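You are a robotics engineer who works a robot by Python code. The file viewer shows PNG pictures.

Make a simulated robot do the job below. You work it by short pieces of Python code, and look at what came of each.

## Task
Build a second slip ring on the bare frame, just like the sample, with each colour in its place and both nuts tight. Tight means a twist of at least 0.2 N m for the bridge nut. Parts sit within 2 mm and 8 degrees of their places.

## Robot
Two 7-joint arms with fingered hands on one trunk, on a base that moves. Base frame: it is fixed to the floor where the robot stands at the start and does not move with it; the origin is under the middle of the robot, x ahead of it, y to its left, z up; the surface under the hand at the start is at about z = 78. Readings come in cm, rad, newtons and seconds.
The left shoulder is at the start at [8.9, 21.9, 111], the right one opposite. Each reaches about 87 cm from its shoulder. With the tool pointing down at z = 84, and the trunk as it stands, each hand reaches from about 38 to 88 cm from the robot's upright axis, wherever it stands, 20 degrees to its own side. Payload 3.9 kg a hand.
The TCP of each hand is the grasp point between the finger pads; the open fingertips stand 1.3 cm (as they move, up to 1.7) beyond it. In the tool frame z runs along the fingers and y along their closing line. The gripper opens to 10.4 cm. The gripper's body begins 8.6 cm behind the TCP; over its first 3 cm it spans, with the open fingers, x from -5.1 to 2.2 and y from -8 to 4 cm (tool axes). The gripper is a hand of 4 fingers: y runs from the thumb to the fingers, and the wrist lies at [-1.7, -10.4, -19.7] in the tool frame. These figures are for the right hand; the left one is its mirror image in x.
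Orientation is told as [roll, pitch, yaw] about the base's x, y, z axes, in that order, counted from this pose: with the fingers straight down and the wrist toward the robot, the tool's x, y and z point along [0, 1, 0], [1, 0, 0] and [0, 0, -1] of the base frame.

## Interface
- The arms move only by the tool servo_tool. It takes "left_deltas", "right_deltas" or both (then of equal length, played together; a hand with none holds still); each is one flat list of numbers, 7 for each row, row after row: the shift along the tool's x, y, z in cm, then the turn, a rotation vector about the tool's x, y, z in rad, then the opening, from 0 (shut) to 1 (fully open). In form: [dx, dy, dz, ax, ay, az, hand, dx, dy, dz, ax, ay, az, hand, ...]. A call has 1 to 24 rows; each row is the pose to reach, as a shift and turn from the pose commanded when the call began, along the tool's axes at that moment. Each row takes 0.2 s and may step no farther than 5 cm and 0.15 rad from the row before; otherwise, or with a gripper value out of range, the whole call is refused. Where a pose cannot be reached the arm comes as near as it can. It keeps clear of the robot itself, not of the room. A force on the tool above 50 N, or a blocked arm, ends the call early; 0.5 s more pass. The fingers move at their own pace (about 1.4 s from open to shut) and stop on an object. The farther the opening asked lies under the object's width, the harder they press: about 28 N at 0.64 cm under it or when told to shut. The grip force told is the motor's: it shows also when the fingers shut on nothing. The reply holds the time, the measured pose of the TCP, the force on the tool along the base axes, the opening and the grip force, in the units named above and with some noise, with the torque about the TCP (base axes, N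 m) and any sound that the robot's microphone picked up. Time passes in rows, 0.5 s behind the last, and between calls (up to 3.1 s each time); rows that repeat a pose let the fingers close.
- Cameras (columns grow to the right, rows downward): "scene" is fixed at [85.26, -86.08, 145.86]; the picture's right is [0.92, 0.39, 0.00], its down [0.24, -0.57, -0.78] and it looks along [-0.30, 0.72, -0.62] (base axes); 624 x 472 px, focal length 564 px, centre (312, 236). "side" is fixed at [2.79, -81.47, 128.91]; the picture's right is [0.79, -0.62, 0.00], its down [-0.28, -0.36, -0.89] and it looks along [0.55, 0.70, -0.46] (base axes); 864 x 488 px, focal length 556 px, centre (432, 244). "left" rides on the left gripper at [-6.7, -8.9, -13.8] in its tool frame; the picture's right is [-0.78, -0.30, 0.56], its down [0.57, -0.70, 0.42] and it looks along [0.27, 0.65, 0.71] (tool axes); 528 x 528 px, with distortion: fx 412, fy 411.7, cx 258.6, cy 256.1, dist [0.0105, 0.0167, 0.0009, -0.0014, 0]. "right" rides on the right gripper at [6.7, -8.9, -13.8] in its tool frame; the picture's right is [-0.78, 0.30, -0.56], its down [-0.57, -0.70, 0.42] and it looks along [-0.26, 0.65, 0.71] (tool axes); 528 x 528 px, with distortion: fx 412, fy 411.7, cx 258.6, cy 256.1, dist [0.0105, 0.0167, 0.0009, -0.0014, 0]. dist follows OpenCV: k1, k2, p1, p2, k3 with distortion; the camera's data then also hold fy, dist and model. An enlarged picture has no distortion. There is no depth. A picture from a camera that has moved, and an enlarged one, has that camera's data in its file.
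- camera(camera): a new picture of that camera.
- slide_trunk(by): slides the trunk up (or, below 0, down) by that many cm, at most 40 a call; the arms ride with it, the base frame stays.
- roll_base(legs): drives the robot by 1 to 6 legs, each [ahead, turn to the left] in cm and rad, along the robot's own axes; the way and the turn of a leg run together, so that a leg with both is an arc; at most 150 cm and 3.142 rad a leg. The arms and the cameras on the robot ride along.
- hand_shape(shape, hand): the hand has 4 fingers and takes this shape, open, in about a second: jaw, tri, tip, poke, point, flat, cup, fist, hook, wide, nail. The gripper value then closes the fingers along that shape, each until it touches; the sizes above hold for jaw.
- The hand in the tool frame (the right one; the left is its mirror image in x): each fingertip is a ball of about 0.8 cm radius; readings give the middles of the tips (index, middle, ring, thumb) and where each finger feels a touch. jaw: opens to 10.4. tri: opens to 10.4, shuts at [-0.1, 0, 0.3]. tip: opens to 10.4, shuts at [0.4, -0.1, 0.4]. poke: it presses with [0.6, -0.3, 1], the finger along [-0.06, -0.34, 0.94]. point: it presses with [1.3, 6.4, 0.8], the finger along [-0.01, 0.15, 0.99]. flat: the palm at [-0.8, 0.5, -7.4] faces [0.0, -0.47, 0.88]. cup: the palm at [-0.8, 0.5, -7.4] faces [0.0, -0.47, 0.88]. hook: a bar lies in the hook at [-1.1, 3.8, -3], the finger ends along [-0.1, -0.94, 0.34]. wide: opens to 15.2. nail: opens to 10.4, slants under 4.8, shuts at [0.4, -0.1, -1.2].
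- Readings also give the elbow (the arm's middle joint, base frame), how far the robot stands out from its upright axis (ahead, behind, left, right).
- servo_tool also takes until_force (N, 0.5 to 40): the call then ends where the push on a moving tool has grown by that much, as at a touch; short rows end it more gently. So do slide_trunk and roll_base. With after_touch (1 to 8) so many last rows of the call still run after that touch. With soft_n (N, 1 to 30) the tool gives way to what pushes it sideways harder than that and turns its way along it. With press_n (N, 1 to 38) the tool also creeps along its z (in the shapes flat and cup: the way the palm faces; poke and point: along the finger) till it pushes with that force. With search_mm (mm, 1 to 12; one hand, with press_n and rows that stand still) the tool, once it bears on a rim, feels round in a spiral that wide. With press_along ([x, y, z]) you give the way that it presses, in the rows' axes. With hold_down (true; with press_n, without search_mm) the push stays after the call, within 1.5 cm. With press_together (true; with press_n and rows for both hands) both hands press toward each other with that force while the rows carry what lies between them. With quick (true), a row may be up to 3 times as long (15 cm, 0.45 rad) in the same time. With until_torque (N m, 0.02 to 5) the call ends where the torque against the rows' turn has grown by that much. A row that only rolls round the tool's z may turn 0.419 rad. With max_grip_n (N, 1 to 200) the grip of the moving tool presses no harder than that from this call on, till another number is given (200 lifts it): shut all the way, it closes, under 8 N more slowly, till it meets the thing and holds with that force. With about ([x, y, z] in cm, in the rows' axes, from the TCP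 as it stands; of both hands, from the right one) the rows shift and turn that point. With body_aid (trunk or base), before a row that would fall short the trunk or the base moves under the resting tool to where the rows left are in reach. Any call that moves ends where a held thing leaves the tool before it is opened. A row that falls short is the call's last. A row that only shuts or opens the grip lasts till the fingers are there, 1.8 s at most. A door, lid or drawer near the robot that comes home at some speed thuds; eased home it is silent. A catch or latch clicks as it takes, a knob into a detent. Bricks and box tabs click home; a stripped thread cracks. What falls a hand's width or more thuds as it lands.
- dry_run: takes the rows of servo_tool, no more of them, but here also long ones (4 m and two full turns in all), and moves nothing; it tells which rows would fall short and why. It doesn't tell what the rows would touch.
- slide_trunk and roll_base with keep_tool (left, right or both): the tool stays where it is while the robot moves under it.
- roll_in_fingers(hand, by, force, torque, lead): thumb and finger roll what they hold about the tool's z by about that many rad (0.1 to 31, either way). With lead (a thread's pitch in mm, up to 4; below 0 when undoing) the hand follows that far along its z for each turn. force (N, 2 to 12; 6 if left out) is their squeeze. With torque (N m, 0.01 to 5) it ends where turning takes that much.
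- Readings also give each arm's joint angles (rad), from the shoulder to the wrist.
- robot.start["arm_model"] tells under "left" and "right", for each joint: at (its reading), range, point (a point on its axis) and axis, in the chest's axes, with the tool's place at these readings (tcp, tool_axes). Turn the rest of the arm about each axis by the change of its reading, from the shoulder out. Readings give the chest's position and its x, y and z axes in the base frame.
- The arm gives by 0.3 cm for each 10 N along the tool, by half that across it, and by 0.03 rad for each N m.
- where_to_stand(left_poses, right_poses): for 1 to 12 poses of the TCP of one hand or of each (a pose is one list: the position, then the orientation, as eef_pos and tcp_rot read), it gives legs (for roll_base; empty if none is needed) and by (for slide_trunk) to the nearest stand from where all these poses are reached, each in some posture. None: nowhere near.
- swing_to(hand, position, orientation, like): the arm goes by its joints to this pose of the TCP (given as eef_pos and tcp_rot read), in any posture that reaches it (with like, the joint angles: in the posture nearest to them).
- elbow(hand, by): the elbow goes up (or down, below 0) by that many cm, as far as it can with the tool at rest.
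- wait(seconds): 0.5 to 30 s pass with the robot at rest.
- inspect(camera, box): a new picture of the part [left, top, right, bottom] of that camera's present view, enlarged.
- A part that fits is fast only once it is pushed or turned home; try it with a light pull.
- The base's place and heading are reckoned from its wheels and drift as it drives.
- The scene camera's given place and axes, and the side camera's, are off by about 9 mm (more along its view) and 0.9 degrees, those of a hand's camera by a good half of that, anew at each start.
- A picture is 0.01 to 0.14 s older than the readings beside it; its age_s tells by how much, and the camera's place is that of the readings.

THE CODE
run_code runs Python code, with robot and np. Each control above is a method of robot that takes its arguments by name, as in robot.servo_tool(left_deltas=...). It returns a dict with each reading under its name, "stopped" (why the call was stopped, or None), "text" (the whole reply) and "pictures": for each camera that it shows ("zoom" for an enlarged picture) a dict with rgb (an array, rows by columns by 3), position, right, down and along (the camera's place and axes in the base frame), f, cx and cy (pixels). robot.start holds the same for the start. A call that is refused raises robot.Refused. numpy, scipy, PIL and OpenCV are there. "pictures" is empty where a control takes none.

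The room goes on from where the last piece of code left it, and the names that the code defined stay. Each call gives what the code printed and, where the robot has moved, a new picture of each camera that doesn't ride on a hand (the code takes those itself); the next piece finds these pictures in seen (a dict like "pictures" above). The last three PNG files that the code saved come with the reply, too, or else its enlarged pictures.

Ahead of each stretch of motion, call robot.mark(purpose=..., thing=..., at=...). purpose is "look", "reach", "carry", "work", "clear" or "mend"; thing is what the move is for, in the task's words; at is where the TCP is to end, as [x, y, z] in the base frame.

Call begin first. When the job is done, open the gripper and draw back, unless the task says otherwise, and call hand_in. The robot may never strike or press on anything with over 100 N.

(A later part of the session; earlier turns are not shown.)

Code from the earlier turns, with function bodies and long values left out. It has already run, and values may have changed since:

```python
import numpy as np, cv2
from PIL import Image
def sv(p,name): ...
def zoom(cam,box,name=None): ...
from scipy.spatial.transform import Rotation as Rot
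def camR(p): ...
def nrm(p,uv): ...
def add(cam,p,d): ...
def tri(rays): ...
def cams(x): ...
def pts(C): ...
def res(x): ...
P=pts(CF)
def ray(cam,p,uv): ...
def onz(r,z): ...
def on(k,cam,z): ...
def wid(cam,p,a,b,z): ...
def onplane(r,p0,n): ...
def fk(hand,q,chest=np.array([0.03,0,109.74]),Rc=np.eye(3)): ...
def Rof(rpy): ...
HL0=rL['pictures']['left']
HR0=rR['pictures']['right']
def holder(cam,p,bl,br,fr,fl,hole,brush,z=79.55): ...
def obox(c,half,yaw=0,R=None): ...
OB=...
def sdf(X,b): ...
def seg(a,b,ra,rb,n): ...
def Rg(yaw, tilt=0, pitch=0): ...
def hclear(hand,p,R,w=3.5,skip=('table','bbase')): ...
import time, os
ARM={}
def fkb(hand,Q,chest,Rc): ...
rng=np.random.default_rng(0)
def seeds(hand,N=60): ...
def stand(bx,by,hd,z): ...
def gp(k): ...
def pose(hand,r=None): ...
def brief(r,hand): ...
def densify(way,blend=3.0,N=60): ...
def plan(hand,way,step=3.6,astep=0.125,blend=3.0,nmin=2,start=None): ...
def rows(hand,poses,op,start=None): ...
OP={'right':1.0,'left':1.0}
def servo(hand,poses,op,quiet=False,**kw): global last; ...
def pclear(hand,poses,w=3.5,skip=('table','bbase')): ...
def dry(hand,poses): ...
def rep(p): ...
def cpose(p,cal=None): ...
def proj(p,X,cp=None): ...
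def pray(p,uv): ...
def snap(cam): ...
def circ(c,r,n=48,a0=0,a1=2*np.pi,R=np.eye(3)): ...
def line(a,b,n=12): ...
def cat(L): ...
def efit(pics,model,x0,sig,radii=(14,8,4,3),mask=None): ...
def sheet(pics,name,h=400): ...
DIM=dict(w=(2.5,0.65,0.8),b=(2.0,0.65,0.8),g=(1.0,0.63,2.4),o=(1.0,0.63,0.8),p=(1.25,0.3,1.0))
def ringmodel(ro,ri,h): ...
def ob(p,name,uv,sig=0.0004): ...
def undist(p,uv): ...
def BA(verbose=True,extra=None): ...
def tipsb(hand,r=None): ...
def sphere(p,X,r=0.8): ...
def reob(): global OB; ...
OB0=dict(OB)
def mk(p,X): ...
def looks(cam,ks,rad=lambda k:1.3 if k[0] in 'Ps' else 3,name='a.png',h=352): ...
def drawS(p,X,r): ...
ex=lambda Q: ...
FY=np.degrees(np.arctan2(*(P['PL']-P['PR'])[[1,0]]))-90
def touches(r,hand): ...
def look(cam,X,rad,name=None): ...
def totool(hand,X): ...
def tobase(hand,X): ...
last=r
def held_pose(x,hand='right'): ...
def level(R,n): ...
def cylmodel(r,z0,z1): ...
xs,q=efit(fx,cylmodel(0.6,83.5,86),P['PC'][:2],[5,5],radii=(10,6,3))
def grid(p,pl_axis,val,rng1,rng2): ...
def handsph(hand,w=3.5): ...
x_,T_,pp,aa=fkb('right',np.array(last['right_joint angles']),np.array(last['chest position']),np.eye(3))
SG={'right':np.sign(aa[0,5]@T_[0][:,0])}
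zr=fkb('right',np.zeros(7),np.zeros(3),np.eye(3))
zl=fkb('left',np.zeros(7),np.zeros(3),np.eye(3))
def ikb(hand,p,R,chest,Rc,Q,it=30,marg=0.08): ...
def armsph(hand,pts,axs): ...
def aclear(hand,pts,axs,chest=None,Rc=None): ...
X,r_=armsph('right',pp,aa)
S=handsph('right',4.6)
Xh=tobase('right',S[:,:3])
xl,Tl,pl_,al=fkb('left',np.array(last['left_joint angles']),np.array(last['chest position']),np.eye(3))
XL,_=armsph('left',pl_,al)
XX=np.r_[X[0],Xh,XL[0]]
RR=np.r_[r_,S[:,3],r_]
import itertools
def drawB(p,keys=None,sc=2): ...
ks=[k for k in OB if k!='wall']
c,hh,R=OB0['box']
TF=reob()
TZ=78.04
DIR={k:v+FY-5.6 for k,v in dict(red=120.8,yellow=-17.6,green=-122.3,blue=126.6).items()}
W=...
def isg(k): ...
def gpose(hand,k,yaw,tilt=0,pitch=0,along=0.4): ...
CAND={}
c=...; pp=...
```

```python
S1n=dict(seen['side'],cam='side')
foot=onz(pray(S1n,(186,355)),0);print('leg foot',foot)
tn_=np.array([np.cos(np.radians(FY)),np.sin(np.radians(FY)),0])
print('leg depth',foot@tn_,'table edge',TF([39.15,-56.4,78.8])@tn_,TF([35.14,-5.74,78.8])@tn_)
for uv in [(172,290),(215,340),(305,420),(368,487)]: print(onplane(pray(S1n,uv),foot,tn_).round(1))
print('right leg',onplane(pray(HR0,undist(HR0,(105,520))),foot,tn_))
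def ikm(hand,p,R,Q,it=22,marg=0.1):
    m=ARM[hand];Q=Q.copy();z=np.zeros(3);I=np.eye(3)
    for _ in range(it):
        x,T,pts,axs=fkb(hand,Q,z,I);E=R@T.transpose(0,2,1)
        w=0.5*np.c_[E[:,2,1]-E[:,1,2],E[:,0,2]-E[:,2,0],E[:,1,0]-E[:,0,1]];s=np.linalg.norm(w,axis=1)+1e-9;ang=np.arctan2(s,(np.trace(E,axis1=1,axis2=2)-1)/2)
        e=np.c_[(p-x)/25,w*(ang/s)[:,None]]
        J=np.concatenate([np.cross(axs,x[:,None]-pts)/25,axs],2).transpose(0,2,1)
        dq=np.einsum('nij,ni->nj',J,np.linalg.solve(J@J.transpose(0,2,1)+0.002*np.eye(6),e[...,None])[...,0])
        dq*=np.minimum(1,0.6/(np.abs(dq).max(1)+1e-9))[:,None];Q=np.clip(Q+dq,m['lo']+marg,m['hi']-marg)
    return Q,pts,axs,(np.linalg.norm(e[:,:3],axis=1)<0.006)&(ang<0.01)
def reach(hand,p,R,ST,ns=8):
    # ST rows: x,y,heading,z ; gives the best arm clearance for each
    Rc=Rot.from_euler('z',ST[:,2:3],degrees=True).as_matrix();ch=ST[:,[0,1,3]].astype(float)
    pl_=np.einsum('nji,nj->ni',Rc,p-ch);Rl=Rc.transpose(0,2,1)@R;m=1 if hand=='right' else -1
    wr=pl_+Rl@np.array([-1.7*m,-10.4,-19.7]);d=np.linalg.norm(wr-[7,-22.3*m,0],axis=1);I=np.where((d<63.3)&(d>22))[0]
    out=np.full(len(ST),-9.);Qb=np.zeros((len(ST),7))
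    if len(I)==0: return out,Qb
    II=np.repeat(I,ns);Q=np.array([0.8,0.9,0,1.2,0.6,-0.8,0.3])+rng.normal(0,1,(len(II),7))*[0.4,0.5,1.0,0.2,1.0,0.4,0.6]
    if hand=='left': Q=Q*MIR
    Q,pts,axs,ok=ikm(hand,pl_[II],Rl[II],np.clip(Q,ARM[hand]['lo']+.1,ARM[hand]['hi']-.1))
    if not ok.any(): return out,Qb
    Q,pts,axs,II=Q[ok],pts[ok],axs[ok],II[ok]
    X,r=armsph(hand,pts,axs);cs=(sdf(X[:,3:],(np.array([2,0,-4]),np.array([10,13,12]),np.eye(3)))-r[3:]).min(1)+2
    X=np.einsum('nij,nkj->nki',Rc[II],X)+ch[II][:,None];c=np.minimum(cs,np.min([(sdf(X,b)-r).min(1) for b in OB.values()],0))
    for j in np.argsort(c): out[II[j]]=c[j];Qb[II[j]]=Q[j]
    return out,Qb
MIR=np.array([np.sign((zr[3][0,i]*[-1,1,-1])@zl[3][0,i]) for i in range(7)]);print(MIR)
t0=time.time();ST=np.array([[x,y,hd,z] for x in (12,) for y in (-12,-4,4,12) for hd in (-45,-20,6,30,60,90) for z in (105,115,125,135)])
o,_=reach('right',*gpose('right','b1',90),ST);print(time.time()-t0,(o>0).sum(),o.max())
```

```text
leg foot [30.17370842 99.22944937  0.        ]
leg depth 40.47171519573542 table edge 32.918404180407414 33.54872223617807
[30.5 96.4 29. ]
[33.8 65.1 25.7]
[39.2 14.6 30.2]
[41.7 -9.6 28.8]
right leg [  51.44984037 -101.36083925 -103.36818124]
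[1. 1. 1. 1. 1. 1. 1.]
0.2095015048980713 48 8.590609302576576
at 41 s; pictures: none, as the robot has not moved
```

```python
def mkST(ys,hds,zs,back=0):
    L=[]
    for y in ys:
        for hd in hds:
            a=np.radians(hd-FY);ext=13.5*abs(np.cos(a))+11*abs(np.sin(a))+10
            x=(36.3-back-ext-y*tn_[1])/tn_[0]
            for z in zs: L.append([x,y,hd,z])
    return np.array(L)
ys=(-24,-16,-8,0,8,16);hds=(-60,-30,6,25,45,70,96);zs=(104,112,120,128,136)
ST=mkST(ys,hds,zs)
CAND['red','right']=[(11,-15,0,0.0)];CAND['green','right']=[(-44,0,0,1.0)];CAND['green','left']=[(-14,0,0,1.2)];CAND['yellow','right']=[(53,0,0,0.4)]
RES={};t0=time.time()
for (k,h),L in CAND.items():
    if k in('b3','o1'): continue
    for (y,t,pp,c) in L[::1 if len(L)<6 else 2]:
        RES[k,h,y,t,pp,c]=reach(h,*gpose(h,k,y,t,pp),ST)[0]
print(time.time()-t0)
parts=['wD','wE','b1','b2','b4','g2','g3','g4','red','green','yellow']
def table(hands):
    for i in range(0,len(ST),len(zs)):
        row=[]
        for k in parts:
            best=max([(min(v[i:i+len(zs)].max()-0.5,key[5]),key[1][0],key[2]) for key,v in RES.items() if key[0]==k and key[1] in hands] or [(-9,'',0)])
            row.append(best)
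        n=sum(b[0]>=0 for b in row)
        if n>=THR: print(ST[i,:3].round(0),n,' '.join('%s:%s%d(%.1f)'%(k,b[1],b[2],b[0]) if b[0]>=0 else k+':--' for k,b in zip(parts,row)))
THR=7;table(['right']);print();THR=9;table(['right','left'])
```

```text
b1:r100(1.2) b2:r140(1.6) b4:-- g2:-- g3:-- g4:r0(0.9) red:r11(0.0) green:-- yellow:r53(0.4)
[ 12. -16.  25.] 7 wD:r90(4.0) wE:r70(1.3) b1:r100(1.5) b2:r140(1.6) b4:-- g2:-- g3:-- g4:r0(0.9) red:r11(0.0) green:-- yellow:r53(0.4)
[ 11. -16.  45.] 9 wD:r90(4.0) wE:r90(1.8) b1:r100(1.5) b2:r140(1.6) b4:-- g2:r-50(1.7) g3:r-70(2.0) g4:r0(0.9) red:r11(0.0) green:-- yellow:r53(0.4)
[ 12. -16.  70.] 10 wD:r90(4.0) wE:r90(1.8) b1:r-70(1.7) b2:r-70(3.3) b4:r-50(1.3) g2:r-50(1.7) g3:r-70(2.0) g4:r0(0.9) red:r11(0.0) green:-- yellow:r53(0.4)
[ 17. -16.  96.] 10 wD:r90(4.0) wE:r90(1.8) b1:r-70(1.7) b2:r-70(3.3) b4:r-50(1.3) g2:r-50(1.7) g3:r-70(2.0) g4:r0(0.9) red:r11(0.0) green:-- yellow:r53(0.4)
[14. -8.  6.] 7 wD:r90(4.0) wE:r50(1.2) b1:r100(1.5) b2:r140(1.6) b4:-- g2:-- g3:-- g4:r0(0.9) red:r11(0.0) green:-- yellow:r53(0.4)
[11. -8. 25.] 9 wD:r90(4.0) wE:r70(1.3) b1:r100(1.5) b2:r140(1.6) b4:-- g2:r-30(0.7) g3:r-70(0.6) g4:r0(0.9) red:r11(0.0) green:-- yellow:r53(0.4)
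[10. -8. 45.] 10 wD:r90(4.0) wE:r90(1.8) b1:r100(1.5) b2:r-70(3.3) b4:r-50(1.3) g2:r-50(1.7) g3:r-70(2.0) g4:r0(0.9) red:r11(0.0) green:-- yellow:r53(0.4)
[11. -8. 70.] 10 wD:r90(4.0) wE:r90(1.8) b1:r-70(1.7) b2:r140(1.6) b4:r-50(1.3) g2:r-50(1.7) g3:r-70(2.0) g4:r0(0.9) red:r11(0.0) green:-- yellow:r53(0.4)
[16. -8. 96.] 10 wD:r90(4.0) wE:r90(1.8) b1:r-70(1.7) b2:r-70(3.2) b4:r-50(1.3) g2:r-50(1.7) g3:r-70(2.0) g4:r0(0.9) red:r11(0.0) green:-- yellow:r53(0.4)
[13.  0.  6.] 7 wD:r90(4.0) wE:r50(1.2) b1:r100(1.5) b2:r140(1.6) b4:-- g2:-- g3:-- g4:r0(0.9) red:r11(0.0) green:-- yellow:r53(0.4)
[10.  0. 25.] 9 wD:r90(4.0) wE:r70(1.3) b1:r100(1.5) b2:r-70(3.3) b4:-- g2:r-50(1.0) g3:r-70(2.0) g4:r0(0.9) red:r11(0.0) green:-- yellow:r53(0.4)
[ 9.  0. 45.] 10 wD:r90(4.0) wE:r90(1.8) b1:r100(1.5) b2:r140(1.6) b4:r-50(1.3) g2:r-50(1.7) g3:r-70(2.0) g4:r0(0.9) red:r11(0.0) green:-- yellow:r53(0.4)
[11.  0. 70.] 10 wD:r90(4.0) wE:r90(1.7) b1:r-70(1.7) b2:r-70(3.3) b4:r-50(1.3) g2:r-50(1.7) g3:r-70(2.0) g4:r0(0.9) red:r11(0.0) green:-- yellow:r53(0.4)
[15.  0. 96.] 9 wD:r110(3.5) wE:r50(1.2) b1:r-70(1.7) b2:r-70(3.2) b4:r-50(1.3) g2:r-50(1.7) g3:r-70(2.0) g4:r0(0.9) red:-- green:-- yellow:r53(0.4)
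[12.  8.  6.] 9 wD:r110(3.5) wE:r50(1.2) b1:r100(1.5) b2:r140(1.6) b4:-- g2:r-30(0.3) g3:r-50(0.5) g4:r-10(0.7) red:r11(0.0) green:-- yellow:r53(0.4)
[ 9.  8. 25.] 9 wD:r90(4.0) wE:r50(1.2) b1:r100(1.5) b2:r140(1.6) b4:-- g2:r-50(1.7) g3:r-70(1.4) g4:r-10(0.7) red:r11(0.0) green:-- yellow:r53(0.4)
[ 8.  8. 45.] 10 wD:r90(4.0) wE:r70(1.3) b1:r-70(1.7) b2:r-70(3.3) b4:r-50(1.3) g2:r-50(1.7) g3:r-70(2.0) g4:r0(0.9) red:r11(0.0) green:-- yellow:r53(0.4)
[10.  8. 70.] 9 wD:r90(4.0) wE:r50(1.2) b1:r-70(1.7) b2:r-70(3.2) b4:r-50(1.3) g2:r-50(1.7) g3:r-70(2.0) g4:r0(0.9) red:r11(0.0) green:-- yellow:--
[15.  8. 96.] 10 wD:r90(3.8) wE:r-70(0.1) b1:r-70(1.7) b2:r-70(3.2) b4:r-50(1.3) g2:r-50(1.7) g3:r-70(2.0) g4:r0(0.9) red:r11(0.0) green:-- yellow:r53(0.4)
[11. 16.  6.] 7 wD:r90(4.0) wE:-- b1:r100(1.5) b2:r140(1.6) b4:r-40(0.6) g2:-- g3:-- g4:r20(0.3) red:r11(0.0) green:-- yellow:r53(0.4)
[ 8. 16. 25.] 10 wD:r90(4.0) wE:r50(1.2) b1:r100(1.5) b2:r140(1.6) b4:r-50(1.3) g2:r-30(0.7) g3:r-70(2.0) g4:r-10(0.7) red:r11(0.0) green:-- yellow:r53(0.4)
[ 7. 16. 45.] 10 wD:r110(3.5) wE:r-70(0.5) b1:r-70(1.7) b2:r140(1.6) b4:r-50(1.3) g2:r-50(1.7) g3:r-70(2.0) g4:r-10(0.7) red:r11(0.0) green:-- yellow:r53(0.4)
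[ 9. 16. 70.] 9 wD:r110(3.5) wE:-- b1:r-70(1.7) b2:r-70(3.2) b4:r-50(1.3) g2:r-50(1.7) g3:r-70(2.0) g4:r0(0.9) red:r11(0.0) green:-- yellow:r53(0.4)
[14. 16. 96.] 10 wD:r70(3.6) wE:r-70(0.4) b1:r-70(1.7) b2:r-70(3.3) b4:r-50(1.3) g2:r-50(1.7) g3:r-70(2.0) g4:r0(0.9) red:r11(0.0) green:-- yellow:r53(0.4)

[ 13. -24. -60.] 9 wD:l-120(3.9) wE:l70(2.5) b1:l70(2.7) b2:l-110(1.4) b4:l60(1.1) g2:l-70(2.7) g3:l-110(2.2) g4:-- red:-- green:l-14(0.2) yellow:r53(0.4)
[ 11. -24.  45.] 9 wD:r90(4.0) wE:r90(1.8) b1:r100(1.5) b2:r140(1.6) b4:-- g2:r110(0.7) g3:r120(1.8) g4:r0(0.9) red:r11(0.0) green:-- yellow:r53(0.4)
[ 13. -24.  70.] 10 wD:r90(4.0) wE:r90(1.8) b1:r-70(1.7) b2:r140(1.6) b4:r-50(1.3) g2:r-50(1.7) g3:r-70(2.0) g4:r0(0.9) red:r11(0.0) green:-- yellow:r53(0.4)
[ 18. -24.  96.] 10 wD:r90(4.0) wE:r90(1.8) b1:r-70(1.7) b2:r-70(3.2) b4:r-50(1.3) g2:r-50(1.7) g3:r-70(2.0) g4:r0(0.9) red:r11(0.0) green:-- yellow:r53(0.4)
[ 13. -16. -60.] 9 wD:l-120(3.9) wE:l70(2.5) b1:l70(2.5) b2:l-110(1.4) b4:l60(1.1) g2:l-70(2.7) g3:l-110(2.2) g4:-- red:-- green:l-14(0.3) yellow:r53(0.4)
[ 11. -16. -30.] 9 wD:l-120(3.9) wE:l70(2.5) b1:l70(1.9) b2:l-110(1.4) b4:l50(0.5) g2:l-70(2.7) g3:l-110(2.2) g4:-- red:-- green:l-14(0.2) yellow:r53(0.4)
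[ 11. -16.  45.] 9 wD:r90(4.0) wE:r90(1.8) b1:r100(1.5) b2:r140(1.6) b4:-- g2:r-50(1.7) g3:r-70(2.0) g4:r0(0.9) red:r11(0.0) green:-- yellow:r53(0.4)
[ 12. -16.  70.] 10 wD:r90(4.0) wE:r90(1.8) b1:r-70(1.7) b2:r-70(3.3) b4:r-50(1.3) g2:r-50(1.7) g3:r-70(2.0) g4:r0(0.9) red:r11(0.0) green:-- yellow:r53(0.4)
[ 17. -16.  96.] 10 wD:r90(4.0) wE:r90(1.8) b1:r-70(1.7) b2:r-70(3.3) b4:r-50(1.3) g2:r-50(1.7) g3:r-70(2.0) g4:r0(0.9) red:r11(0.0) green:-- yellow:r53(0.4)
[11. -8. 25.] 9 wD:r90(4.0) wE:r70(1.3) b1:r100(1.5) b2:r140(1.6) b4:-- g2:r-30(0.7) g3:r-70(0.6) g4:r0(0.9) red:r11(0.0) green:-- yellow:r53(0.4)
[10. -8. 45.] 10 wD:r90(4.0) wE:r90(1.8) b1:r100(1.5) b2:r-70(3.3) b4:r-50(1.3) g2:r-50(1.7) g3:r-70(2.0) g4:r0(0.9) red:r11(0.0) green:-- yellow:r53(0.4)
[11. -8. 70.] 10 wD:r90(4.0) wE:r90(1.8) b1:r-70(1.7) b2:r140(1.6) b4:r-50(1.3) g2:r-50(1.7) g3:r-70(2.0) g4:r0(0.9) red:r11(0.0) green:-- yellow:r53(0.4)
[16. -8. 96.] 10 wD:r90(4.0) wE:r90(1.8) b1:r-70(1.7) b2:r-70(3.2) b4:r-50(1.3) g2:r-50(1.7) g3:r-70(2.0) g4:r0(0.9) red:r11(0.0) green:-- yellow:r53(0.4)
[ 11.   0. -60.] 9 wD:l-120(3.9) wE:l60(1.9) b1:l70(2.5) b2:l-110(1.4) b4:l60(1.1) g2:l-70(2.7) g3:l-110(2.2) g4:-- red:-- green:l-14(0.1) yellow:r53(0.4)
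[10.  0. 25.] 9 wD:r90(4.0) wE:r70(1.3) b1:r100(1.5) b2:r-70(3.3) b4:-- g2:r-50(1.0) g3:r-70(2.0) g4:r0(0.9) red:r11(0.0) green:-- yellow:r53(0.4)
[ 9.  0. 45.] 10 wD:r90(4.0) wE:r90(1.8) b1:r100(1.5) b2:r140(1.6) b4:r-50(1.3) g2:r-50(1.7) g3:r-70(2.0) g4:r0(0.9) red:r11(0.0) green:-- yellow:r53(0.4)
[11.  0. 70.] 10 wD:r90(4.0) wE:r90(1.7) b1:r-70(1.7) b2:r-70(3.3) b4:r-50(1.3) g2:r-50(1.7) g3:r-70(2.0) g4:r0(0.9) red:r11(0.0) green:-- yellow:r53(0.4)
[15.  0. 96.] 9 wD:r110(3.5) wE:r50(1.2) b1:r-70(1.7) b2:r-70(3.2) b4:r-50(1.3) g2:r-50(1.7) g3:r-70(2.0) g4:r0(0.9) red:-- green:-- yellow:r53(0.4)
[ 10.   8. -60.] 9 wD:l-120(3.9) wE:l70(1.8) b1:l70(2.5) b2:l-110(1.4) b4:l60(1.0) g2:l-70(2.7) g3:l-110(2.2) g4:-- red:-- green:l-14(0.1) yellow:r53(0.4)
[12.  8.  6.] 9 wD:l-120(3.9) wE:r50(1.2) b1:r100(1.5) b2:r140(1.6) b4:-- g2:r-30(0.3) g3:r-50(0.5) g4:r-10(0.7) red:r11(0.0) green:-- yellow:r53(0.4)
[ 9.  8. 25.] 9 wD:r90(4.0) wE:r50(1.2) b1:r100(1.5) b2:r140(1.6) b4:-- g2:r-50(1.7) g3:r-70(1.4) g4:r-10(0.7) red:r11(0.0) green:-- yellow:r53(0.4)
[ 8.  8. 45.] 10 wD:r90(4.0) wE:r70(1.3) b1:r-70(1.7) b2:r-70(3.3) b4:r-50(1.3) g2:r-50(1.7) g3:r-70(2.0) g4:r0(0.9) red:r11(0.0) green:-- yellow:r53(0.4)
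[10.  8. 70.] 9 wD:r90(4.0) wE:r50(1.2) b1:r-70(1.7) b2:r-70(3.2) b4:r-50(1.3) g2:r-50(1.7) g3:r-70(2.0) g4:r0(0.9) red:r11(0.0) green:-- yellow:--
[15.  8. 96.] 10 wD:r90(3.8) wE:r-70(0.1) b1:r-70(1.7) b2:r-70(3.2) b4:r-50(1.3) g2:r-50(1.7) g3:r-70(2.0) g4:r0(0.9) red:r11(0.0) green:-- yellow:r53(0.4)
[ 8. 16. 25.] 10 wD:r90(4.0) wE:r50(1.2) b1:r100(1.5) b2:r140(1.6) b4:r-50(1.3) g2:r-30(0.7) g3:r-70(2.0) g4:r-10(0.7) red:r11(0.0) green:-- yellow:r53(0.4)
[ 7. 16. 45.] 10 wD:r110(3.5) wE:r-70(0.5) b1:r-70(1.7) b2:r140(1.6) b4:r-50(1.3) g2:r-50(1.7) g3:r-70(2.0) g4:r-10(0.7) red:r11(0.0) green:-- yellow:r53(0.4)
[ 9. 16. 70.] 9 wD:r110(3.5) wE:-- b1:r-70(1.7) b2:r-70(3.2) b4:r-50(1.3) g2:r-50(1.7) g3:r-70(2.0) g4:r0(0.9) red:r11(0.0) green:-- yellow:r53(0.4)
[14. 16. 96.] 10 wD:r70(3.6) wE:r-70(0.4) b1:r-70(1.7) b2:r-70(3.3) b4:r-50(1.3) g2:r-50(1.7) g3:r-70(2.0) g4:r0(0.9) red:r11(0.0) green:-- yellow:r53(0.4)
at 41 s; pictures: none, as the robot has not moved
```

```python
def sim(hand,poses,q,chest,Rc,p0=None,sub=2,Wt=None,null=None):
    m=ARM[hand];q=np.array(q,float);out=[];err=[];Wt=np.ones(7) if Wt is None else np.array(Wt)
    x,T,_,_=fkb(hand,q,chest,Rc);prev=(x[0],T[0])
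    for p,R in poses:
        for s in np.arange(1,sub+1)/sub:
            pp=prev[0]+(p-prev[0])*s;RR=Rot.from_rotvec(Rot.from_matrix(R@prev[1].T).as_rotvec()*s).as_matrix()@prev[1]
            for it in range(4):
                x,T,pts,axs=fkb(hand,q,chest,Rc);e=np.r_[(pp-x[0])/25,Rot.from_matrix(RR@T[0].T).as_rotvec()]
                J=np.c_[np.cross(axs[0],x[0]-pts[0])/25,axs[0]].T;w=Wt.copy()
                for _ in range(3):
                    Jw=J*w;dq=w*(J.T@np.linalg.solve(Jw@J.T+1e-4*np.eye(6),e));bad=((q+dq>m['hi']-.02)|(q+dq<m['lo']+.02))&(w>1e-6)
                    if not bad.any(): break
                    w[bad]=1e-7
                q=np.clip(q+np.clip(dq,-.3,.3),m['lo'],m['hi'])
        prev=(p,R);out.append(q.copy());err.append(max(np.linalg.norm(e[:3])*25,np.linalg.norm(e[3:])*25))
    return np.array(out),np.array(err)
ch=np.array([0.02,0.02,109.8])
st=(np.array([41.79,-41.28,115.26]),Rg(0));pl1=plan('right',[(np.array([45.64,-30.4,88.9]),Rg(6.2)),(np.array([45.64,-30.4,82.9]),Rg(6.2))],start=st)
print(sim('right',pl1,[0.251,1.335,0.7,2.162,1.508,-1.943,0.513],ch,np.eye(3))[0][-1].round(2),'real',[-0.267,1.126,-0.026,2.433,0.696,-1.166,0.642])
st=(np.array([45.39,-30.42,79.89]),Rg(6));pl2=plan('right',[(np.array([47.4,-29.6,89.3]),Rg(18)),(np.array([55.4,-25.4,89.6]),Rg(31)),(np.array([58.4,-24.3,88.9]),Rg(31))],start=st)
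print(sim('right',pl2,[-0.298,1.079,-0.091,2.403,0.595,-1.108,0.637],ch,np.eye(3))[0][-1].round(2),'real',[0.466,1.105,-0.361,2.033,1.127,-1.206,0.201])
print(sim('right',[(np.array([58.26,-24.33,84.63]),Rg(31))],[0.466,1.105,-0.361,2.033,1.127,-1.206,0.201],ch,np.eye(3),sub=6)[0][-1].round(2),'real',last['right_joint angles'])
```

```text
[-0.21  0.83  0.    2.42  0.62 -1.36  0.44] real [-0.267, 1.126, -0.026, 2.433, 0.696, -1.166, 0.642]
[ 0.47  1.1  -0.36  2.02  1.14 -1.21  0.2 ] real [0.466, 1.105, -0.361, 2.033, 1.127, -1.206, 0.201]
[ 0.41  1.07 -0.41  2.    1.07 -1.14  0.18] real [0.407, 1.072, -0.408, 2.011, 1.052, -1.129, 0.185]
at 41 s; pictures: none, as the robot has not moved
```

```python
def ppose(post,yaw,z,off=(0.45,-0.1,-0.8)):
    R=Rg(yaw);return np.r_[P[post][:2],z]-R@np.array(off),R
T_=dict(wD=[(80,0,0),(100,0,0)],wE=[(50,0,0),(80,0,0)],b1=[(80,0,0),(100,0,0),(-65,0,0)],b2=[(115,0,0),(130,0,0),(-55,0,0)],b4=[(-55,0,0),(90,0,0)],g2=[(-50,-25,12),(115,0,0)],g3=[(-62,8,0),(115,-20,8)],g4=[(0,-12,0)],red=[(11,-18,0)],green=[(-34,0,0)],yellow=[(53,0,0)],blue=[(24,0,0)],o1=[(40,0,0)],wB=[(20,0,0)],p1=[(20,0,0)])
POS={(k,)+o:gpose('right',k,*o,along=1.0 if k in('red','yellow','green') else 0.4) for k in T_ for o in T_[k]}
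POS['PL',173]=ppose('PL',173,85);POS['PR',173]=ppose('PR',173,85);POS['PL',-7]=ppose('PL',-7,85);POS['PC',31]=ppose('PC',31,85);POS['bridge',0]=(np.array([41.2,-45,78]),Rg(0))
zs=np.arange(108,149,5)
for s in ([9.3,0,45],[9.8,0,58],[11,-6,62]):
    ST=np.array([s+[z] for z in zs]);print(s,'     ',zs)
    for k,(p,R) in POS.items():
        o,_=reach('right',p,R,ST,ns=40);print('%-22s'%(k,),'%4.1f |'%hclear('right',p,R,W.get(k[0],3),skip=('table','bbase','posts'))[0],' '.join('%4.1f'%v if v>-9 else '   .' for v in o))
```

```text
[9.3, 0, 45]       [108 113 118 123 128 133 138 143 148]
('wD', 80, 0, 0)        4.4 |  5.6  5.6  6.0  5.9  6.0  5.6  5.7  5.3  4.3
('wD', 100, 0, 0)       3.6 |  7.1  7.0  7.0  7.7  6.7  7.2  6.9  6.7  5.2
('wE', 50, 0, 0)        1.2 |  6.3  6.5  6.6  6.6  6.5    .    .    .    .
('wE', 80, 0, 0)        1.5 |  4.4  4.4  4.4    .    .    .    .    .    .
('b1', 80, 0, 0)        1.2 |  2.6  3.1  4.4  5.7  5.3  5.8  4.8  4.5  5.3
('b1', 100, 0, 0)       1.5 |  4.9  6.6  7.1  6.5  6.8  7.4  6.0  7.7    .
('b1', -65, 0, 0)       1.4 |    .  2.0    .  2.0  2.0 -2.8 -3.2    .    .
('b2', 115, 0, 0)       1.3 |  5.9  5.9  5.8  6.4  6.6  6.7  6.5  6.6    .
('b2', 130, 0, 0)       1.5 |  5.5  5.5  5.5  5.6  5.6  5.6  6.1  6.0    .
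('b2', -55, 0, 0)       2.3 |    . -3.9 -3.5  1.9  1.9 -3.0 -3.2 -3.3  1.9
('b4', -55, 0, 0)       1.4 |  4.2  6.0  6.3  5.1    .    .    .    .    .
('b4', 90, 0, 0)        0.5 |  1.0  1.1    .    .    .    .    .    .    .
('g2', -50, -25, 12)    2.0 |  4.4  2.9  4.0  4.4    .    .    .    .    .
('g2', 115, 0, 0)       1.4 |  1.6  1.6  1.7    .    .    .    .    .    .
('g3', -62, 8, 0)       1.8 |  2.3  2.5  2.6  3.2  3.2    .    .    .    .
('g3', 115, -20, 8)     0.8 |  3.1  3.2  3.2  3.2    .    .    .    .    .
('g4', 0, -12, 0)       1.0 |  2.5  3.0  7.2  2.5  2.6  3.3  2.0  1.7  6.1
('red', 11, -18, 0)    -0.0 |  5.0  5.0  5.0  5.0  5.0  5.0  5.0  5.0    .
('green', -34, 0, 0)    1.1 |  0.9  1.3  1.4  1.5  1.6  1.5    .    .    .
('yellow', 53, 0, 0)    0.4 |    .    . 14.0 14.0 14.0 14.0 14.0 14.2 14.2
('blue', 24, 0, 0)     12.1 |  2.7    .    . 14.1 14.2 15.1 15.3 14.5 14.2
('o1', 40, 0, 0)        5.1 |    .    .  8.9  8.9  8.9  9.4  9.4  9.5  9.5
('wB', 20, 0, 0)       10.4 | 14.8 15.0 15.1 15.2 15.2 15.2 15.2 15.2    .
('p1', 20, 0, 0)       16.5 |  9.0 15.6 15.6 15.6 15.6 15.6 15.6 15.6 15.6
('PL', 173)             9.7 | 11.2 11.2 11.2 11.2 11.3 11.3 11.2 11.3 11.3
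('PR', 173)             7.6 | 14.2 14.2 14.2 14.2 14.2 14.2 14.2 14.2 14.2
('PL', -7)              1.8 |    .    .    .  8.2  8.1  8.7  8.8  8.8  8.8
('PC', 31)              9.8 | -0.8    .  7.7 13.1 12.8 13.1 13.3 13.3 13.2
('bridge', 0)          22.9 | 15.9 17.1 10.0 17.5 17.5 17.6 13.7 17.6 17.5
[9.8, 0, 58]       [108 113 118 123 128 133 138 143 148]
('wD', 80, 0, 0)        4.4 |    .  5.5  5.9  5.9  5.9  6.6  5.4  6.6  6.8
('wD', 100, 0, 0)       3.6 |  6.6  6.9  7.3  7.7  7.1  7.0  6.9  6.6  5.9
('wE', 50, 0, 0)        1.2 |  6.5  6.4  6.6  6.6  6.6    .    .    .    .
('wE', 80, 0, 0)        1.5 |  4.4  4.4  4.4    .    .    .    .    .    .
('b1', 80, 0, 0)        1.2 |  3.2  4.3  7.3  8.4  5.6  8.2  8.2  6.8  5.7
('b1', 100, 0, 0)       1.5 |  6.1  5.4  6.1  7.7  6.8  7.8  7.7  6.3  6.2
('b1', -65, 0, 0)       1.4 |  2.0  2.0  2.0  2.0 -3.4  2.0 -2.4  2.0    .
('b2', 115, 0, 0)       1.3 |  5.9  6.4  5.9  6.7  6.7  6.6  6.6  6.6  6.5
('b2', 130, 0, 0)       1.5 |  5.6  5.6  5.6  5.6  6.0  6.1  6.1  6.0  6.1
('b2', -55, 0, 0)       2.3 |    . -3.8  1.8  1.8  1.8  1.9  1.8  1.9  0.3
('b4', -55, 0, 0)       1.4 | -0.1  5.6  6.5  6.7  6.5    .    .    .    .
('b4', 90, 0, 0)        0.5 |  1.1  1.2  1.2  1.2    .    .    .    .    .
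('g2', -50, -25, 12)    2.0 |  4.3  4.3  4.3  4.3  4.4  4.7    .    .    .
('g2', 115, 0, 0)       1.4 |  1.7  1.6  1.6  1.7    .    .    .    .    .
('g3', -62, 8, 0)       1.8 |  2.7  2.7  2.6  3.1  3.1  3.2    .    .    .
('g3', 115, -20, 8)     0.8 |  3.2  3.2  3.2  3.2  3.2    .    .    .    .
('g4', 0, -12, 0)       1.0 |  2.4  3.3  3.5  3.8  4.3  4.7  3.7  5.5  3.8
('red', 11, -18, 0)    -0.0 |  5.0  4.9  5.0  5.0  5.2  5.1  5.0  4.8    .
('green', -34, 0, 0)    1.1 |  1.5  1.6  1.6  1.5  1.5  1.6  1.6    .    .
('yellow', 53, 0, 0)    0.4 |    .    . 14.0 14.0 14.1 14.0 14.0 14.1 14.1
('blue', 24, 0, 0)     12.1 |    .    .    . 14.2 11.7  6.1 15.0 10.7 15.5
('o1', 40, 0, 0)        5.1 |    .    .    .  1.4  8.9  8.9  8.9  9.3  9.4
('wB', 20, 0, 0)       10.4 | 11.1 13.5 12.0 15.3 14.5 15.1 15.1    .    .
('p1', 20, 0, 0)       16.5 |  9.1 11.7 15.6 14.3 15.6 15.6 15.5 15.6 15.4
('PL', 173)             9.7 |  6.6 11.3 11.3 11.3 11.3 11.3 11.2 11.2 11.3
('PR', 173)             7.6 |  3.2 14.3 14.3 14.2 14.2 14.2 14.2 14.2 14.2
('PL', -7)              1.8 |    .    .  5.5    .  3.1  4.9  8.1  8.8  8.8
('PC', 31)              9.8 |  8.8    . 13.2 13.2 13.2  9.6 13.2 13.1 13.3
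('bridge', 0)          22.9 | 10.0 10.3 17.6 17.5 10.9 17.3 17.5 17.5    .
[11, -6, 62]       [108 113 118 123 128 133 138 143 148]
('wD', 80, 0, 0)        4.4 |  5.2  6.8  4.5  5.8  6.1  5.9  5.8  5.0  4.9
('wD', 100, 0, 0)       3.6 |  6.7  7.1  6.8  7.4  7.3  7.0  7.8  7.0  6.7
('wE', 50, 0, 0)        1.2 |  6.6  6.3  6.4  6.5  6.6  6.6    .    .    .
('wE', 80, 0, 0)        1.5 |  4.3  4.3  4.4  4.4    .    .    .    .    .
('b1', 80, 0, 0)        1.2 |  4.2  6.1  4.4  8.4  8.2  7.3  7.6  6.1  3.6
('b1', 100, 0, 0)       1.5 |  6.0  6.4  7.4  7.4  7.8  7.4  6.8  6.7  7.9
('b1', -65, 0, 0)       1.4 |  2.0    .  2.0  2.0  2.0  2.0  2.0  2.1    .
('b2', 115, 0, 0)       1.3 |  6.4  6.7  6.0  6.6  6.7  6.6  6.4  6.7  6.7
('b2', 130, 0, 0)       1.5 |  5.5  5.8  5.5  5.6  6.0  6.1  6.1  6.1  6.1
('b2', -55, 0, 0)       2.3 |    .    .  1.8  1.9 -3.4 -2.4  1.8  1.8  1.9
('b4', -55, 0, 0)       1.4 |  5.2  5.5  6.7  6.7  6.6    .    .    .    .
('b4', 90, 0, 0)        0.5 |  1.2  1.1  1.1  1.2    .    .    .    .    .
('g2', -50, -25, 12)    2.0 |  4.1  3.9  4.3  4.3  4.3  4.7    .    .    .
('g2', 115, 0, 0)       1.4 |  1.6  1.7  1.6  1.6  1.7    .    .    .    .
('g3', -62, 8, 0)       1.8 |  2.6  3.2  3.2  3.1  2.7  3.2  3.4    .    .
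('g3', 115, -20, 8)     0.8 |  3.2  3.3  3.2  3.1  3.2    .    .    .    .
('g4', 0, -12, 0)       1.0 |  3.3  3.6  3.8  4.3  4.0  5.4  7.3  3.1  4.8
('red', 11, -18, 0)    -0.0 |  5.0  5.0  5.0  5.0  5.0  5.0  5.0  5.2    .
('green', -34, 0, 0)    1.1 |  1.6  1.6  1.4  1.6  1.6  1.5  1.6    .    .
('yellow', 53, 0, 0)    0.4 |    .    . 14.0 14.0 14.0 14.0 14.0 14.0 14.1
('blue', 24, 0, 0)     12.1 |    .    .    . 14.2 14.2 15.3 14.2 15.3 14.3
('o1', 40, 0, 0)        5.1 |    .    .  8.9  8.9  9.0  8.9  8.9  9.0  8.9
('wB', 20, 0, 0)       10.4 |  9.0 12.9 15.3 15.1 12.6 15.4 15.3 15.3    .
('p1', 20, 0, 0)       16.5 |  9.7 13.0 15.6 15.5 15.6 15.6 15.6 15.6 15.6
('PL', 173)             9.7 | 10.8 11.1 11.3 11.3 11.3 11.3 11.3 11.2 11.3
('PR', 173)             7.6 | 13.9 14.2 14.3 14.3 14.2 14.2 14.2 14.2 14.2
('PL', -7)              1.8 |    .    .    .    .  1.7  3.2  8.2  8.8  8.8
('PC', 31)              9.8 |  0.7    .    .  4.4 13.1 13.1 13.1 13.1 13.3
('bridge', 0)          22.9 |  9.7 10.7 17.5 15.0  9.8 17.5 17.6 17.4 17.4
at 41 s; pictures: none, as the robot has not moved
```

```python
LOOSE=['wB','wC','wD','wE','b1','b2','b3','b4','g1','g2','g3','g4','o1','o2','p1','p2','red','green','blue','yellow']
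_reob0=reob
def reob():
    global OB
    TF=_reob0();del OB['posts']
    for k,hw,top in (('PL',0.45,88.6),('PC',0.6,87.65),('PR',0.45,88.6)): OB[k]=obox(np.r_[P[k][:2],(top+79)/2],[hw,hw,(top-79)/2],FY)
    OB['plate']=obox(np.r_[P['PC'][:2],78.55],[4.2,8,0.55],FY)
    if STACK['PC']>0: OB['stack']=obox(np.r_[P['PC'][:2],79.1+STACK['PC']/2],[2.3,2.3,STACK['PC']/2],FY)
    for k in('PL','PR'):
        if STACK[k]>0: OB['st'+k]=obox(np.r_[P[k][:2],79.1+STACK[k]/2],[1.1,1.1,STACK[k]/2],FY)
    for k in LOOSE:
        if k in DIR: d=np.radians(DIR[k]);OB[k]=obox(np.r_[P[k][:2]+0.9*np.array([np.cos(d),np.sin(d)]),TZ+0.4],[1.95,1.08,0.4],DIR[k])
        else:
            ro,ri,hh=DIM[k[0]];hh=1.4 if k[0]=='p' else hh;OB[k]=obox(np.r_[P[k][:2],TZ+hh/2],[ro*0.92,ro*0.92,hh/2],FY)
    return TF
STACK=dict(PL=0,PC=0,PR=0)
P['wA']=np.array([45.61,-29.78,78.76]);TF=reob()
def chestpose(r=None):
    r=r or last;return np.array(r['chest position'],float),np.array(r['chest axes'],float).T
def check(poses,w,skip=(),held=0,hand='right',q=None,ch=None,verbose=True,fine=3):
    ch=ch or chestpose();q=last[hand+'_joint angles'] if q is None else q
    Q,err=sim(hand,poses,q,*ch);_,_,pts,axs=fkb(hand,Q,*ch);ac=aclear(hand,pts,axs,*ch)
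    S=handsph(hand,w)
    if held: S=np.r_[S,np.c_[circ([0.45,-0.1,-0.45],max(held-0.45,0.1),12)[0],np.full(12,0.5)]]
    best=(99,'',0);prev=None
    for i,(p,R) in enumerate(poses):
        X=S[:,:3]@R.T+p
        XX=[X] if prev is None else [prev+(X-prev)*t/fine for t in range(1,fine+1)];prev=X;XX=np.array(XX)
        for k,b in OB.items():
            if k in skip or k in('table',): continue
            d=(sdf(XX,b)-S[:,3]).min()
            if d<best[0]: best=(round(float(d),2),k,i)
    lim=np.minimum(Q-ARM[hand]['lo'],ARM[hand]['hi']-Q)
    if verbose: print('rows',len(poses),'hand',best,'arm',ac.min().round(1),int(ac.argmin()),'ikerr',err.max().round(2),'limit',lim.min().round(2),'j',int(lim.min(0).argmin())+1,'qend',Q[-1].round(2))
    return dict(hand=best[0],arm=ac.min(),err=err.max(),lim=lim.min(),Q=Q,what=best[1])
def run(poses,op,hand='right',**kw):
    op=np.broadcast_to(op,len(poses));n=int(np.ceil(len(poses)/24));k=int(np.ceil(len(poses)/n))
    for i in range(0,len(poses),k):
        r=servo(hand,poses[i:i+k],op[i:i+k],**kw)
        if r['stopped']: break
    return r
h,Rh=pose('right')
pg,Rgr=gpose('right','b3',8,0,-0.7)
pl=plan('right',[(np.r_[h[:2],90.2],Rh),(np.r_[pg[:2]+[-1.0,-0.3],90.0],Rg(12)),(pg+[0,0,5],Rgr),(pg+[0,0,2.2],Rgr)],blend=2.5)
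c=check(pl,5.6,skip=('b3','PC'));c=check(pl[3:],5.6,skip=('b3',))
```

```text
rows 9 hand (1.87, 'PR', 0) arm 5.8 8 ikerr 0.0 limit 0.48 j 4 qend [ 0.75  0.74 -0.7   1.48  0.69 -1.09  0.57]
rows 6 hand (2.18, 'p2', 5) arm 5.8 5 ikerr 0.0 limit 0.72 j 4 qend [ 0.75  0.73 -0.69  1.48  0.68 -1.09  0.57]
at 41 s; pictures: none, as the robot has not moved
```

```python
def rowclear(poses,w,keys,hand='right',fine=4):
    S=handsph(hand,w);out=[];prev=None
    for p,R in poses:
        X=S[:,:3]@R.T+p;XX=np.array([X] if prev is None else [prev+(X-prev)*t/fine for t in range(1,fine+1)]);prev=X
        out.append(round(float(min((sdf(XX,OB[k])-S[:,3]).min() for k in keys)),1))
    return out
rc=rowclear(pl,6,['PC','PL','PR']);print(rc)
assert min(rc[1:])>0.0
robot.mark(purpose='clear',thing='white disc',at=[58.3,-24.3,90.0])
r=servo('right',[(h,Rh)]*2,6.5/10.4)
LOOSE_DONE=['wA'];STACK['PC']=0.8;TF=reob()
robot.mark(purpose='reach',thing='brass ring',at=list(pg))
r=servo('right',pl,[6.5/10.4]*2+[4.75/10.4]*(len(pl)-2));print(r['right_fingertips'])
a=look('right',P['b3'],3.2);b=look('scene',P['PC']-[0,0,6],6);c=look('side',P['PC']-[0,0,6],5)
x,q=efit([a],ringmodel(1.97,1.0,0.8),np.r_[P['b3'],0,0,0,0],[5,5,1e-3,1e-4,1e-4,1,1],radii=(25,12,6,3));print(x.round(3),q,P['b3'])
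sheet([a,b,c],'a.png',360)
```

```text
[1.6, 2.1, 2.6, 2.7, 3.7, 5.0, 5.3, 5.6, 5.4]
t 41.9 stop None pos [58.27, -24.3, 84.65] rot [-0.7 -0.4 31. ] F [-0.6, 0.3, -0.4] T [0.0, -0.04, -0.01] open 6.51 grip 0.0 tips [1.05, 3.92, 0.0] [-0.03, -4.08, -0.11] elb [19.06, -46.25, 97.86] q [0.408, 1.072, -0.408, 2.011, 1.052, -1.129, 0.185] chest [0.01, 0.02, 109.8]
t 44.2 stop None pos [70.97, -20.74, 80.18] rot [-0.2 -0.6  8.3] F [0.4, 0.7, 0.8] T [0.0, 0.02, -0.03] open 4.72 grip 0.1 tips [1.04, 3.01, -1.17] [0.11, -3.28, -1.3] elb [28.43, -37.07, 95.42] q [0.749, 0.728, -0.688, 1.477, 0.682, -1.1, 0.555] chest [0.0, 0.01, 109.8]
[[1.04, 3.01, -1.17], [-1.12, -0.38, -4.58], [-2.98, -0.68, -5.41], [0.11, -3.28, -1.3]]
[ 7.0665e+01 -2.0415e+01  7.8794e+01 -0.0000e+00  0.0000e+00  6.0000e-03
  1.1000e-02] [0.71] [ 70.78422467 -20.34243384  78.79423857]
at 44 s; pictures: scene, side, a.png
```

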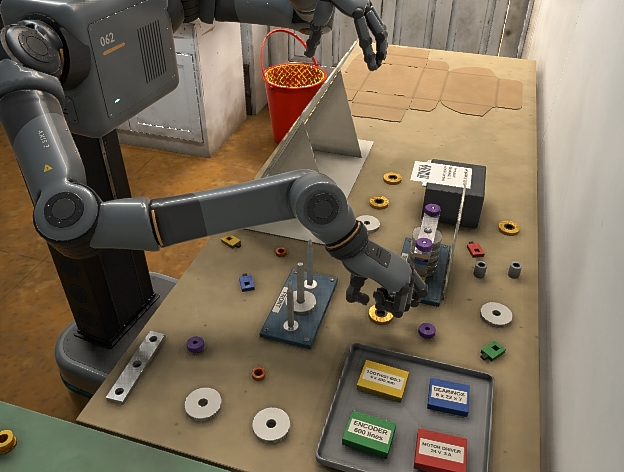

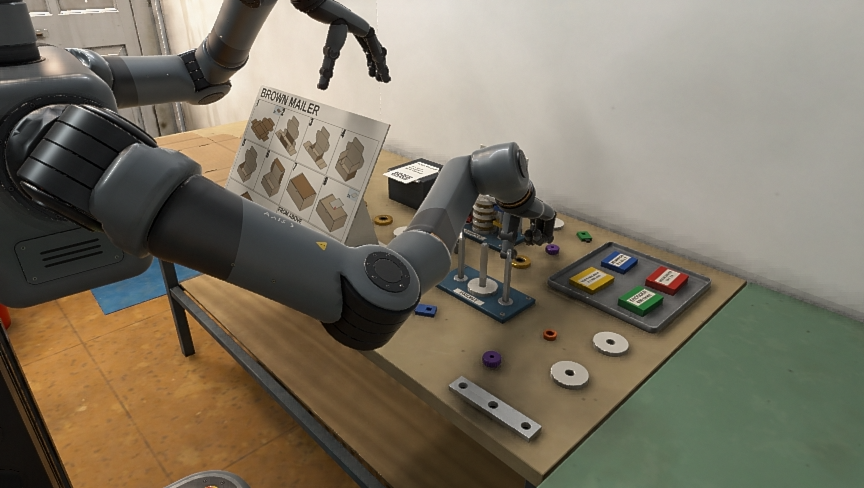

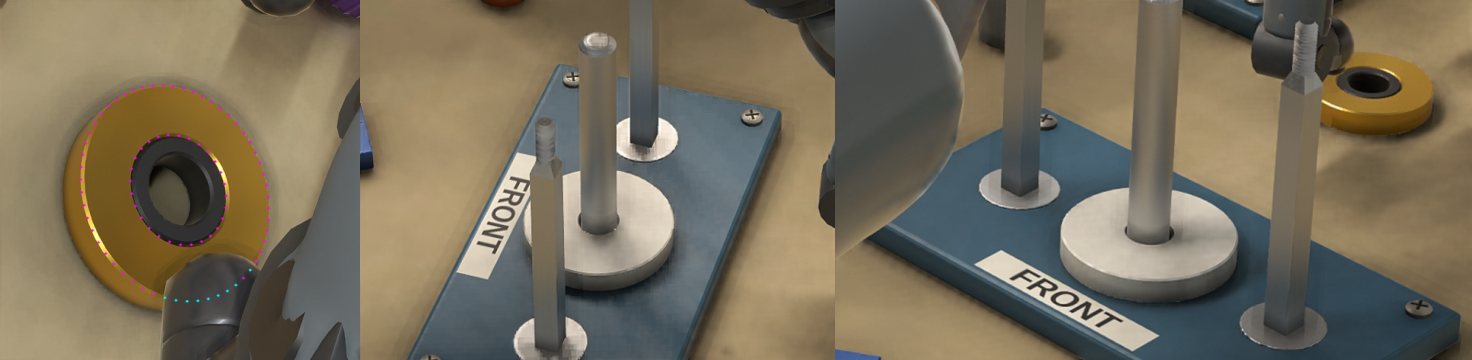

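```python
def tipmid(hand='right'):
    t=np.array(last[hand+'_fingertips']);return (t[0]+t[3])/2,np.linalg.norm(t[0]-t[3])-1.6
def descend(c,R,hand='right',f=3.0,zc=1.0):
    mid,gap=tipmid(hand);h,Rh=pose(hand);tgt=np.r_[c[:2],TZ+zc]-R@mid;d=h[2]-tgt[2]
    zs=[z for z in (2.6,2.1,1.6,1.15,0.7) if z<d-0.3]+[0.35,0.1,-0.15,-0.4,-0.65]
    r=servo(hand,[(tgt+[0,0,z],R) for z in zs],OP[hand],until_force=f)
    t=tipsb(hand);print(touches(r,hand),'ball heights',(t[[0,3],2]-TZ).round(2),'off',((t[0]+t[3])[:2]/2-c[:2]).round(2));return r
def shut(n=6,ff=0.05,op=0.0,hand='right',k=3):
    h,Rh=pose(hand);r=servo(hand,[(h+[0,0,-ff*min(1,(i+1)/2)],Rh) for i in range(k)],op,max_grip_n=n);print(touches(r,hand),'gap',round(tipmid(hand)[1],2));return r
def lift(zs=(0.5,1.2,2.0),hand='right'):
    h,Rh=pose(hand);r=servo(hand,[(h+[0,0,z],Rh) for z in zs],0.0);print(touches(r,hand),'gap',round(tipmid(hand)[1],2));return r
def inhand(ro,ri,top=0.2,hand='right',name='a.png',fixed=True,rad=None,x0=None,radii=(30,20,12,6,3)):
    c0=tobase(hand,tipmid(hand)[0])-[0,0,top];a=look(hand,c0,rad or ro*1.4+0.4)
    x,q=efit([a],ringmodel(ro,ri,0.8),np.r_[c0,0,0,0,0] if x0 is None else x0,[1,1,0.1,0.2,0.2,0.02,0.05],radii=radii)
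    ct,nt=held_pose(x,hand);print('held',x.round(3),q,'tool',ct.round(2),'tilt deg',np.degrees(x[3:5]).round(1))
    ps=[a]+([look('scene',c0,ro+2),look('side',c0,ro+1.6)] if fixed else []);sheet(ps,name,340);return x,ct,nt
r=descend(x[:3],Rg(8,0,-0.3))
if r['stopped'] and (tipsb('right')[[0,3],2]-TZ).max()<1.3:
    shut(6)
    if tipmid()[1]>3.4:
        robot.mark(purpose='carry',thing='brass ring',at=[58.3,-24.4,84.5]);lift()
x,ct,nt=inhand(1.975,1.01)
```

```text
t 46.4 stop stopped in row 8 (right hand): the force on the tool changed by as much as was asked; the commanded pose now lies on the row's line, as far along as the tool got pos [71.09, -21.12, 77.66] rot [-0.3 -0.5  7.7] F [-0.4, 0.8, 0.9] T [0.01, 0.0, -0.02] open 4.71 grip 0.0 tips [1.04, 3.01, -1.17] [0.11, -3.28, -1.3] elb [28.15, -37.09, 95.09] q [0.723, 0.707, -0.7, 1.44, 0.653, -1.052, 0.559] chest [-0.01, 0.03, 109.79]
['right_touch: [-, -, -, [0.57, -2.81, -0.42]]'] ball heights [0.81 0.89] off [ 0.2  -0.15]
t 48.1 stop None pos [71.0, -21.13, 77.59] rot [-0.3 -0.6  7.7] F [-0.7, -0.3, 2.9] T [-0.02, -0.02, -0.05] open 3.44 grip 6.1 tips [0.9, 2.38, -1.17] [-0.01, -2.73, -1.28] elb [28.15, -37.09, 95.09] q [0.723, 0.707, -0.7, 1.438, 0.651, -1.049, 0.559] chest [-0.02, 0.03, 109.8]
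['right_touch: [[0.92, 1.78, -1.08], -, -, [-0.01, -1.97, -1.16]]'] gap 3.59
t 49.1 stop None pos [71.01, -20.95, 79.46] rot [-0.3 -0.5  7.7] F [-0.4, -0.8, -1.6] T [-0.01, 0.0, 0.03] open 3.45 grip 6.3 tips [0.95, 2.44, -1.12] [-0.01, -2.73, -1.28] elb [28.11, -37.06, 95.36] q [0.735, 0.724, -0.682, 1.473, 0.668, -1.091, 0.559] chest [0.02, 0.02, 109.79]
['right_touch: [[0.91, 1.77, -1.08], -, -, [0.0, -2.0, -1.19]]'] gap 3.66
held [ 7.0955e+01 -2.0391e+01  8.0488e+01  2.7000e-02  3.1000e-02  6.0000e-03
  3.2000e-02] [0.73] tool [ 0.56  0.03 -1.03] tilt deg [1.5 1.8]
at 49 s; pictures: scene, side, a.png
```

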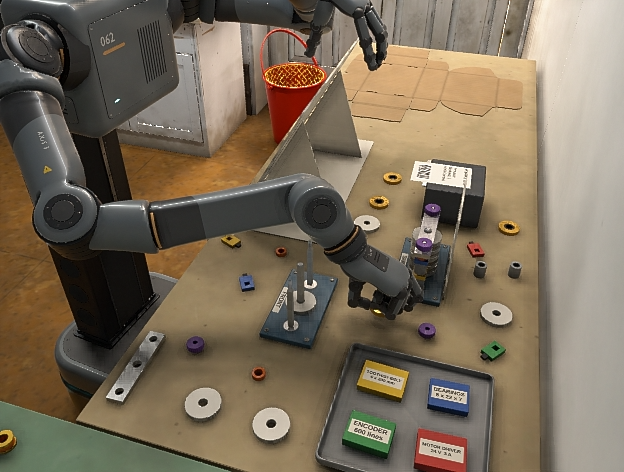

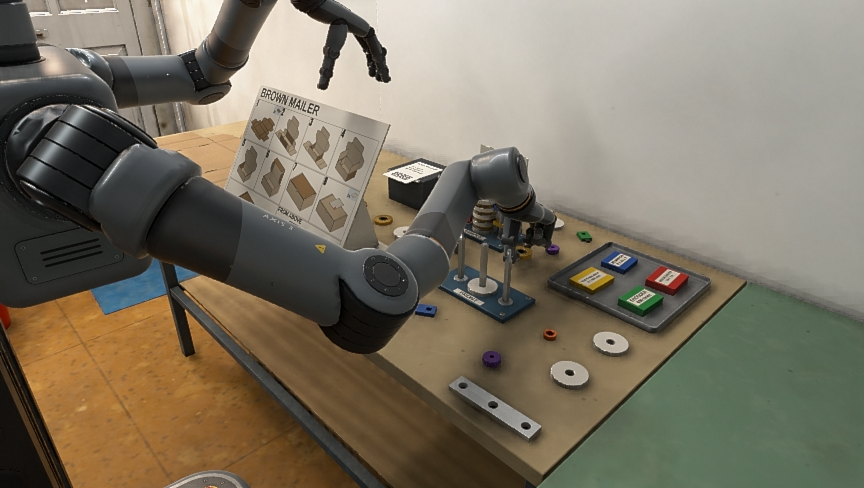

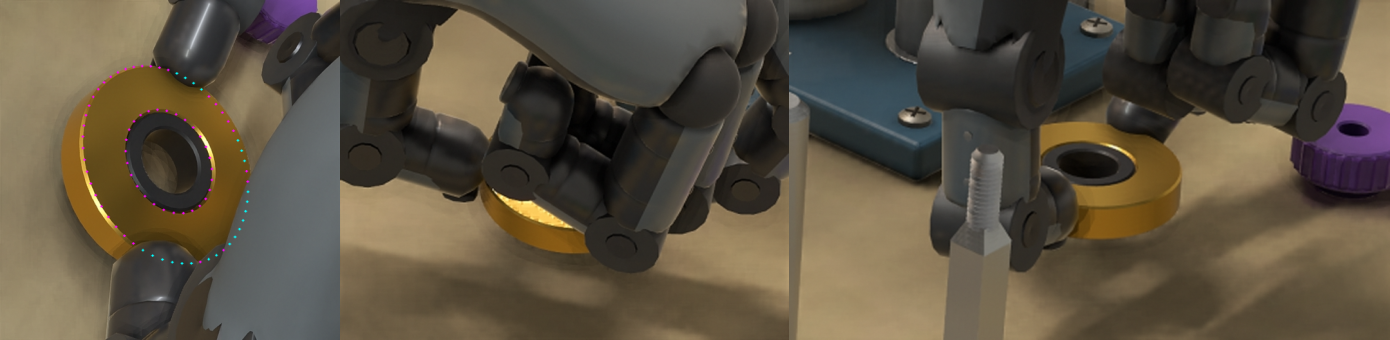

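```python
def contact_top(hand='right'):
    t=last.get(hand+'_touch');return t
print(contact_top())
ct=np.array([0.58,-0.08,-1.18])
h,Rh=pose('right');Rp=Rg(FY+25,0,-0.5);tgt=np.r_[58.16,-24.0,P['PC'][2]+1.9]-Rp@ct
pl=plan('right',[(np.r_[h[:2]+[-0.8,-0.6],tgt[2]+0.8],Rg(14)),(tgt+[3,0.8,1.2],Rp),(tgt,Rp)],step=3.0,blend=2.5)
c=check(pl,3.6,skip=('b3',),held=2.0);assert c['hand']>0.4
LOOSE.remove('b3');TF=reob()
r=servo('right',pl,0.0);print(touches(r,'right'))
def align(ro,ri,post,x,name='b.png'):
    c0=x[:3];fy=[look('scene',c0-[0,0,0.7],ro+1.3),look('side',c0-[0,0,0.7],ro+1.0)]
    xd,q=efit(fy,ringmodel(ro,ri,0.8),np.r_[x[:5],0,0],[.3,.3,.3,0.02,0.02,0.01,0.03],radii=(12,8,4,3));print('fixed cams',xd.round(3),q,'post',FIX[post],'offset',(xd[:2]-FIX[post]).round(2),'hand cam offset',(x[:2]-P[post][:2]).round(2))
    for p in fy:
        u=proj(p,[np.r_[FIX[post],z] for z in np.linspace(xd[2]-3,xd[2]+0.5,15)]);p['ov']=(np.r_[p['ov'][0],u],np.r_[p['ov'][1],np.zeros(15,bool)])
    sheet(fy,name,400);return xd
FIX={'PC':xs.copy()};FIX['PL']=P['PL'][:2]+xs-P['PC'][:2];FIX['PR']=P['PR'][:2]+xs-P['PC'][:2]
x,ct,nt=inhand(1.975,1.03,top=0.03,fixed=False);xd=align(1.975,1.03,'PC',x)
```

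```text
[[0.91, 1.77, -1.08], None, None, [0.0, -2.0, -1.19]]
rows 9 hand (0.73, 'PC', 8) arm 6.5 0 ikerr 0.0 limit 0.5 j 4 qend [ 0.46  1.09 -0.36  2.02  1.13 -1.2   0.18]
t 51.3 stop None pos [58.57, -24.55, 88.19] rot [ 0.5 -0.5 31.1] F [-0.1, -0.7, -0.1] T [0.01, 0.01, 0.05] open 3.24 grip 6.1 tips [0.91, 2.25, -1.26] [-0.02, -2.71, -1.31] elb [19.69, -46.58, 99.25] q [0.454, 1.091, -0.351, 2.014, 1.14, -1.197, 0.18] chest [0.02, 0.02, 109.79]
['right_touch: [[0.89, 1.69, -0.78], -, -, [-0.12, -2.02, -0.56]]']
held [ 5.7993e+01 -2.4206e+01  8.9249e+01  1.3300e-01 -1.5600e-01 -5.1000e-02
 -4.8000e-02] [0.73] tool [ 0.6  -0.31 -1.06] tilt deg [ 7.6 -9. ]
fixed cams [ 5.8214e+01 -2.4235e+01  8.9298e+01  1.2100e-01 -1.2700e-01  1.2000e-02
  7.0000e-02] [0.84, 0.52] post [ 58.1778661  -23.99302235] offset [ 0.04 -0.24] hand cam offset [-0.17 -0.2 ]
at 51 s; pictures: scene, side, a.png, b.png
```

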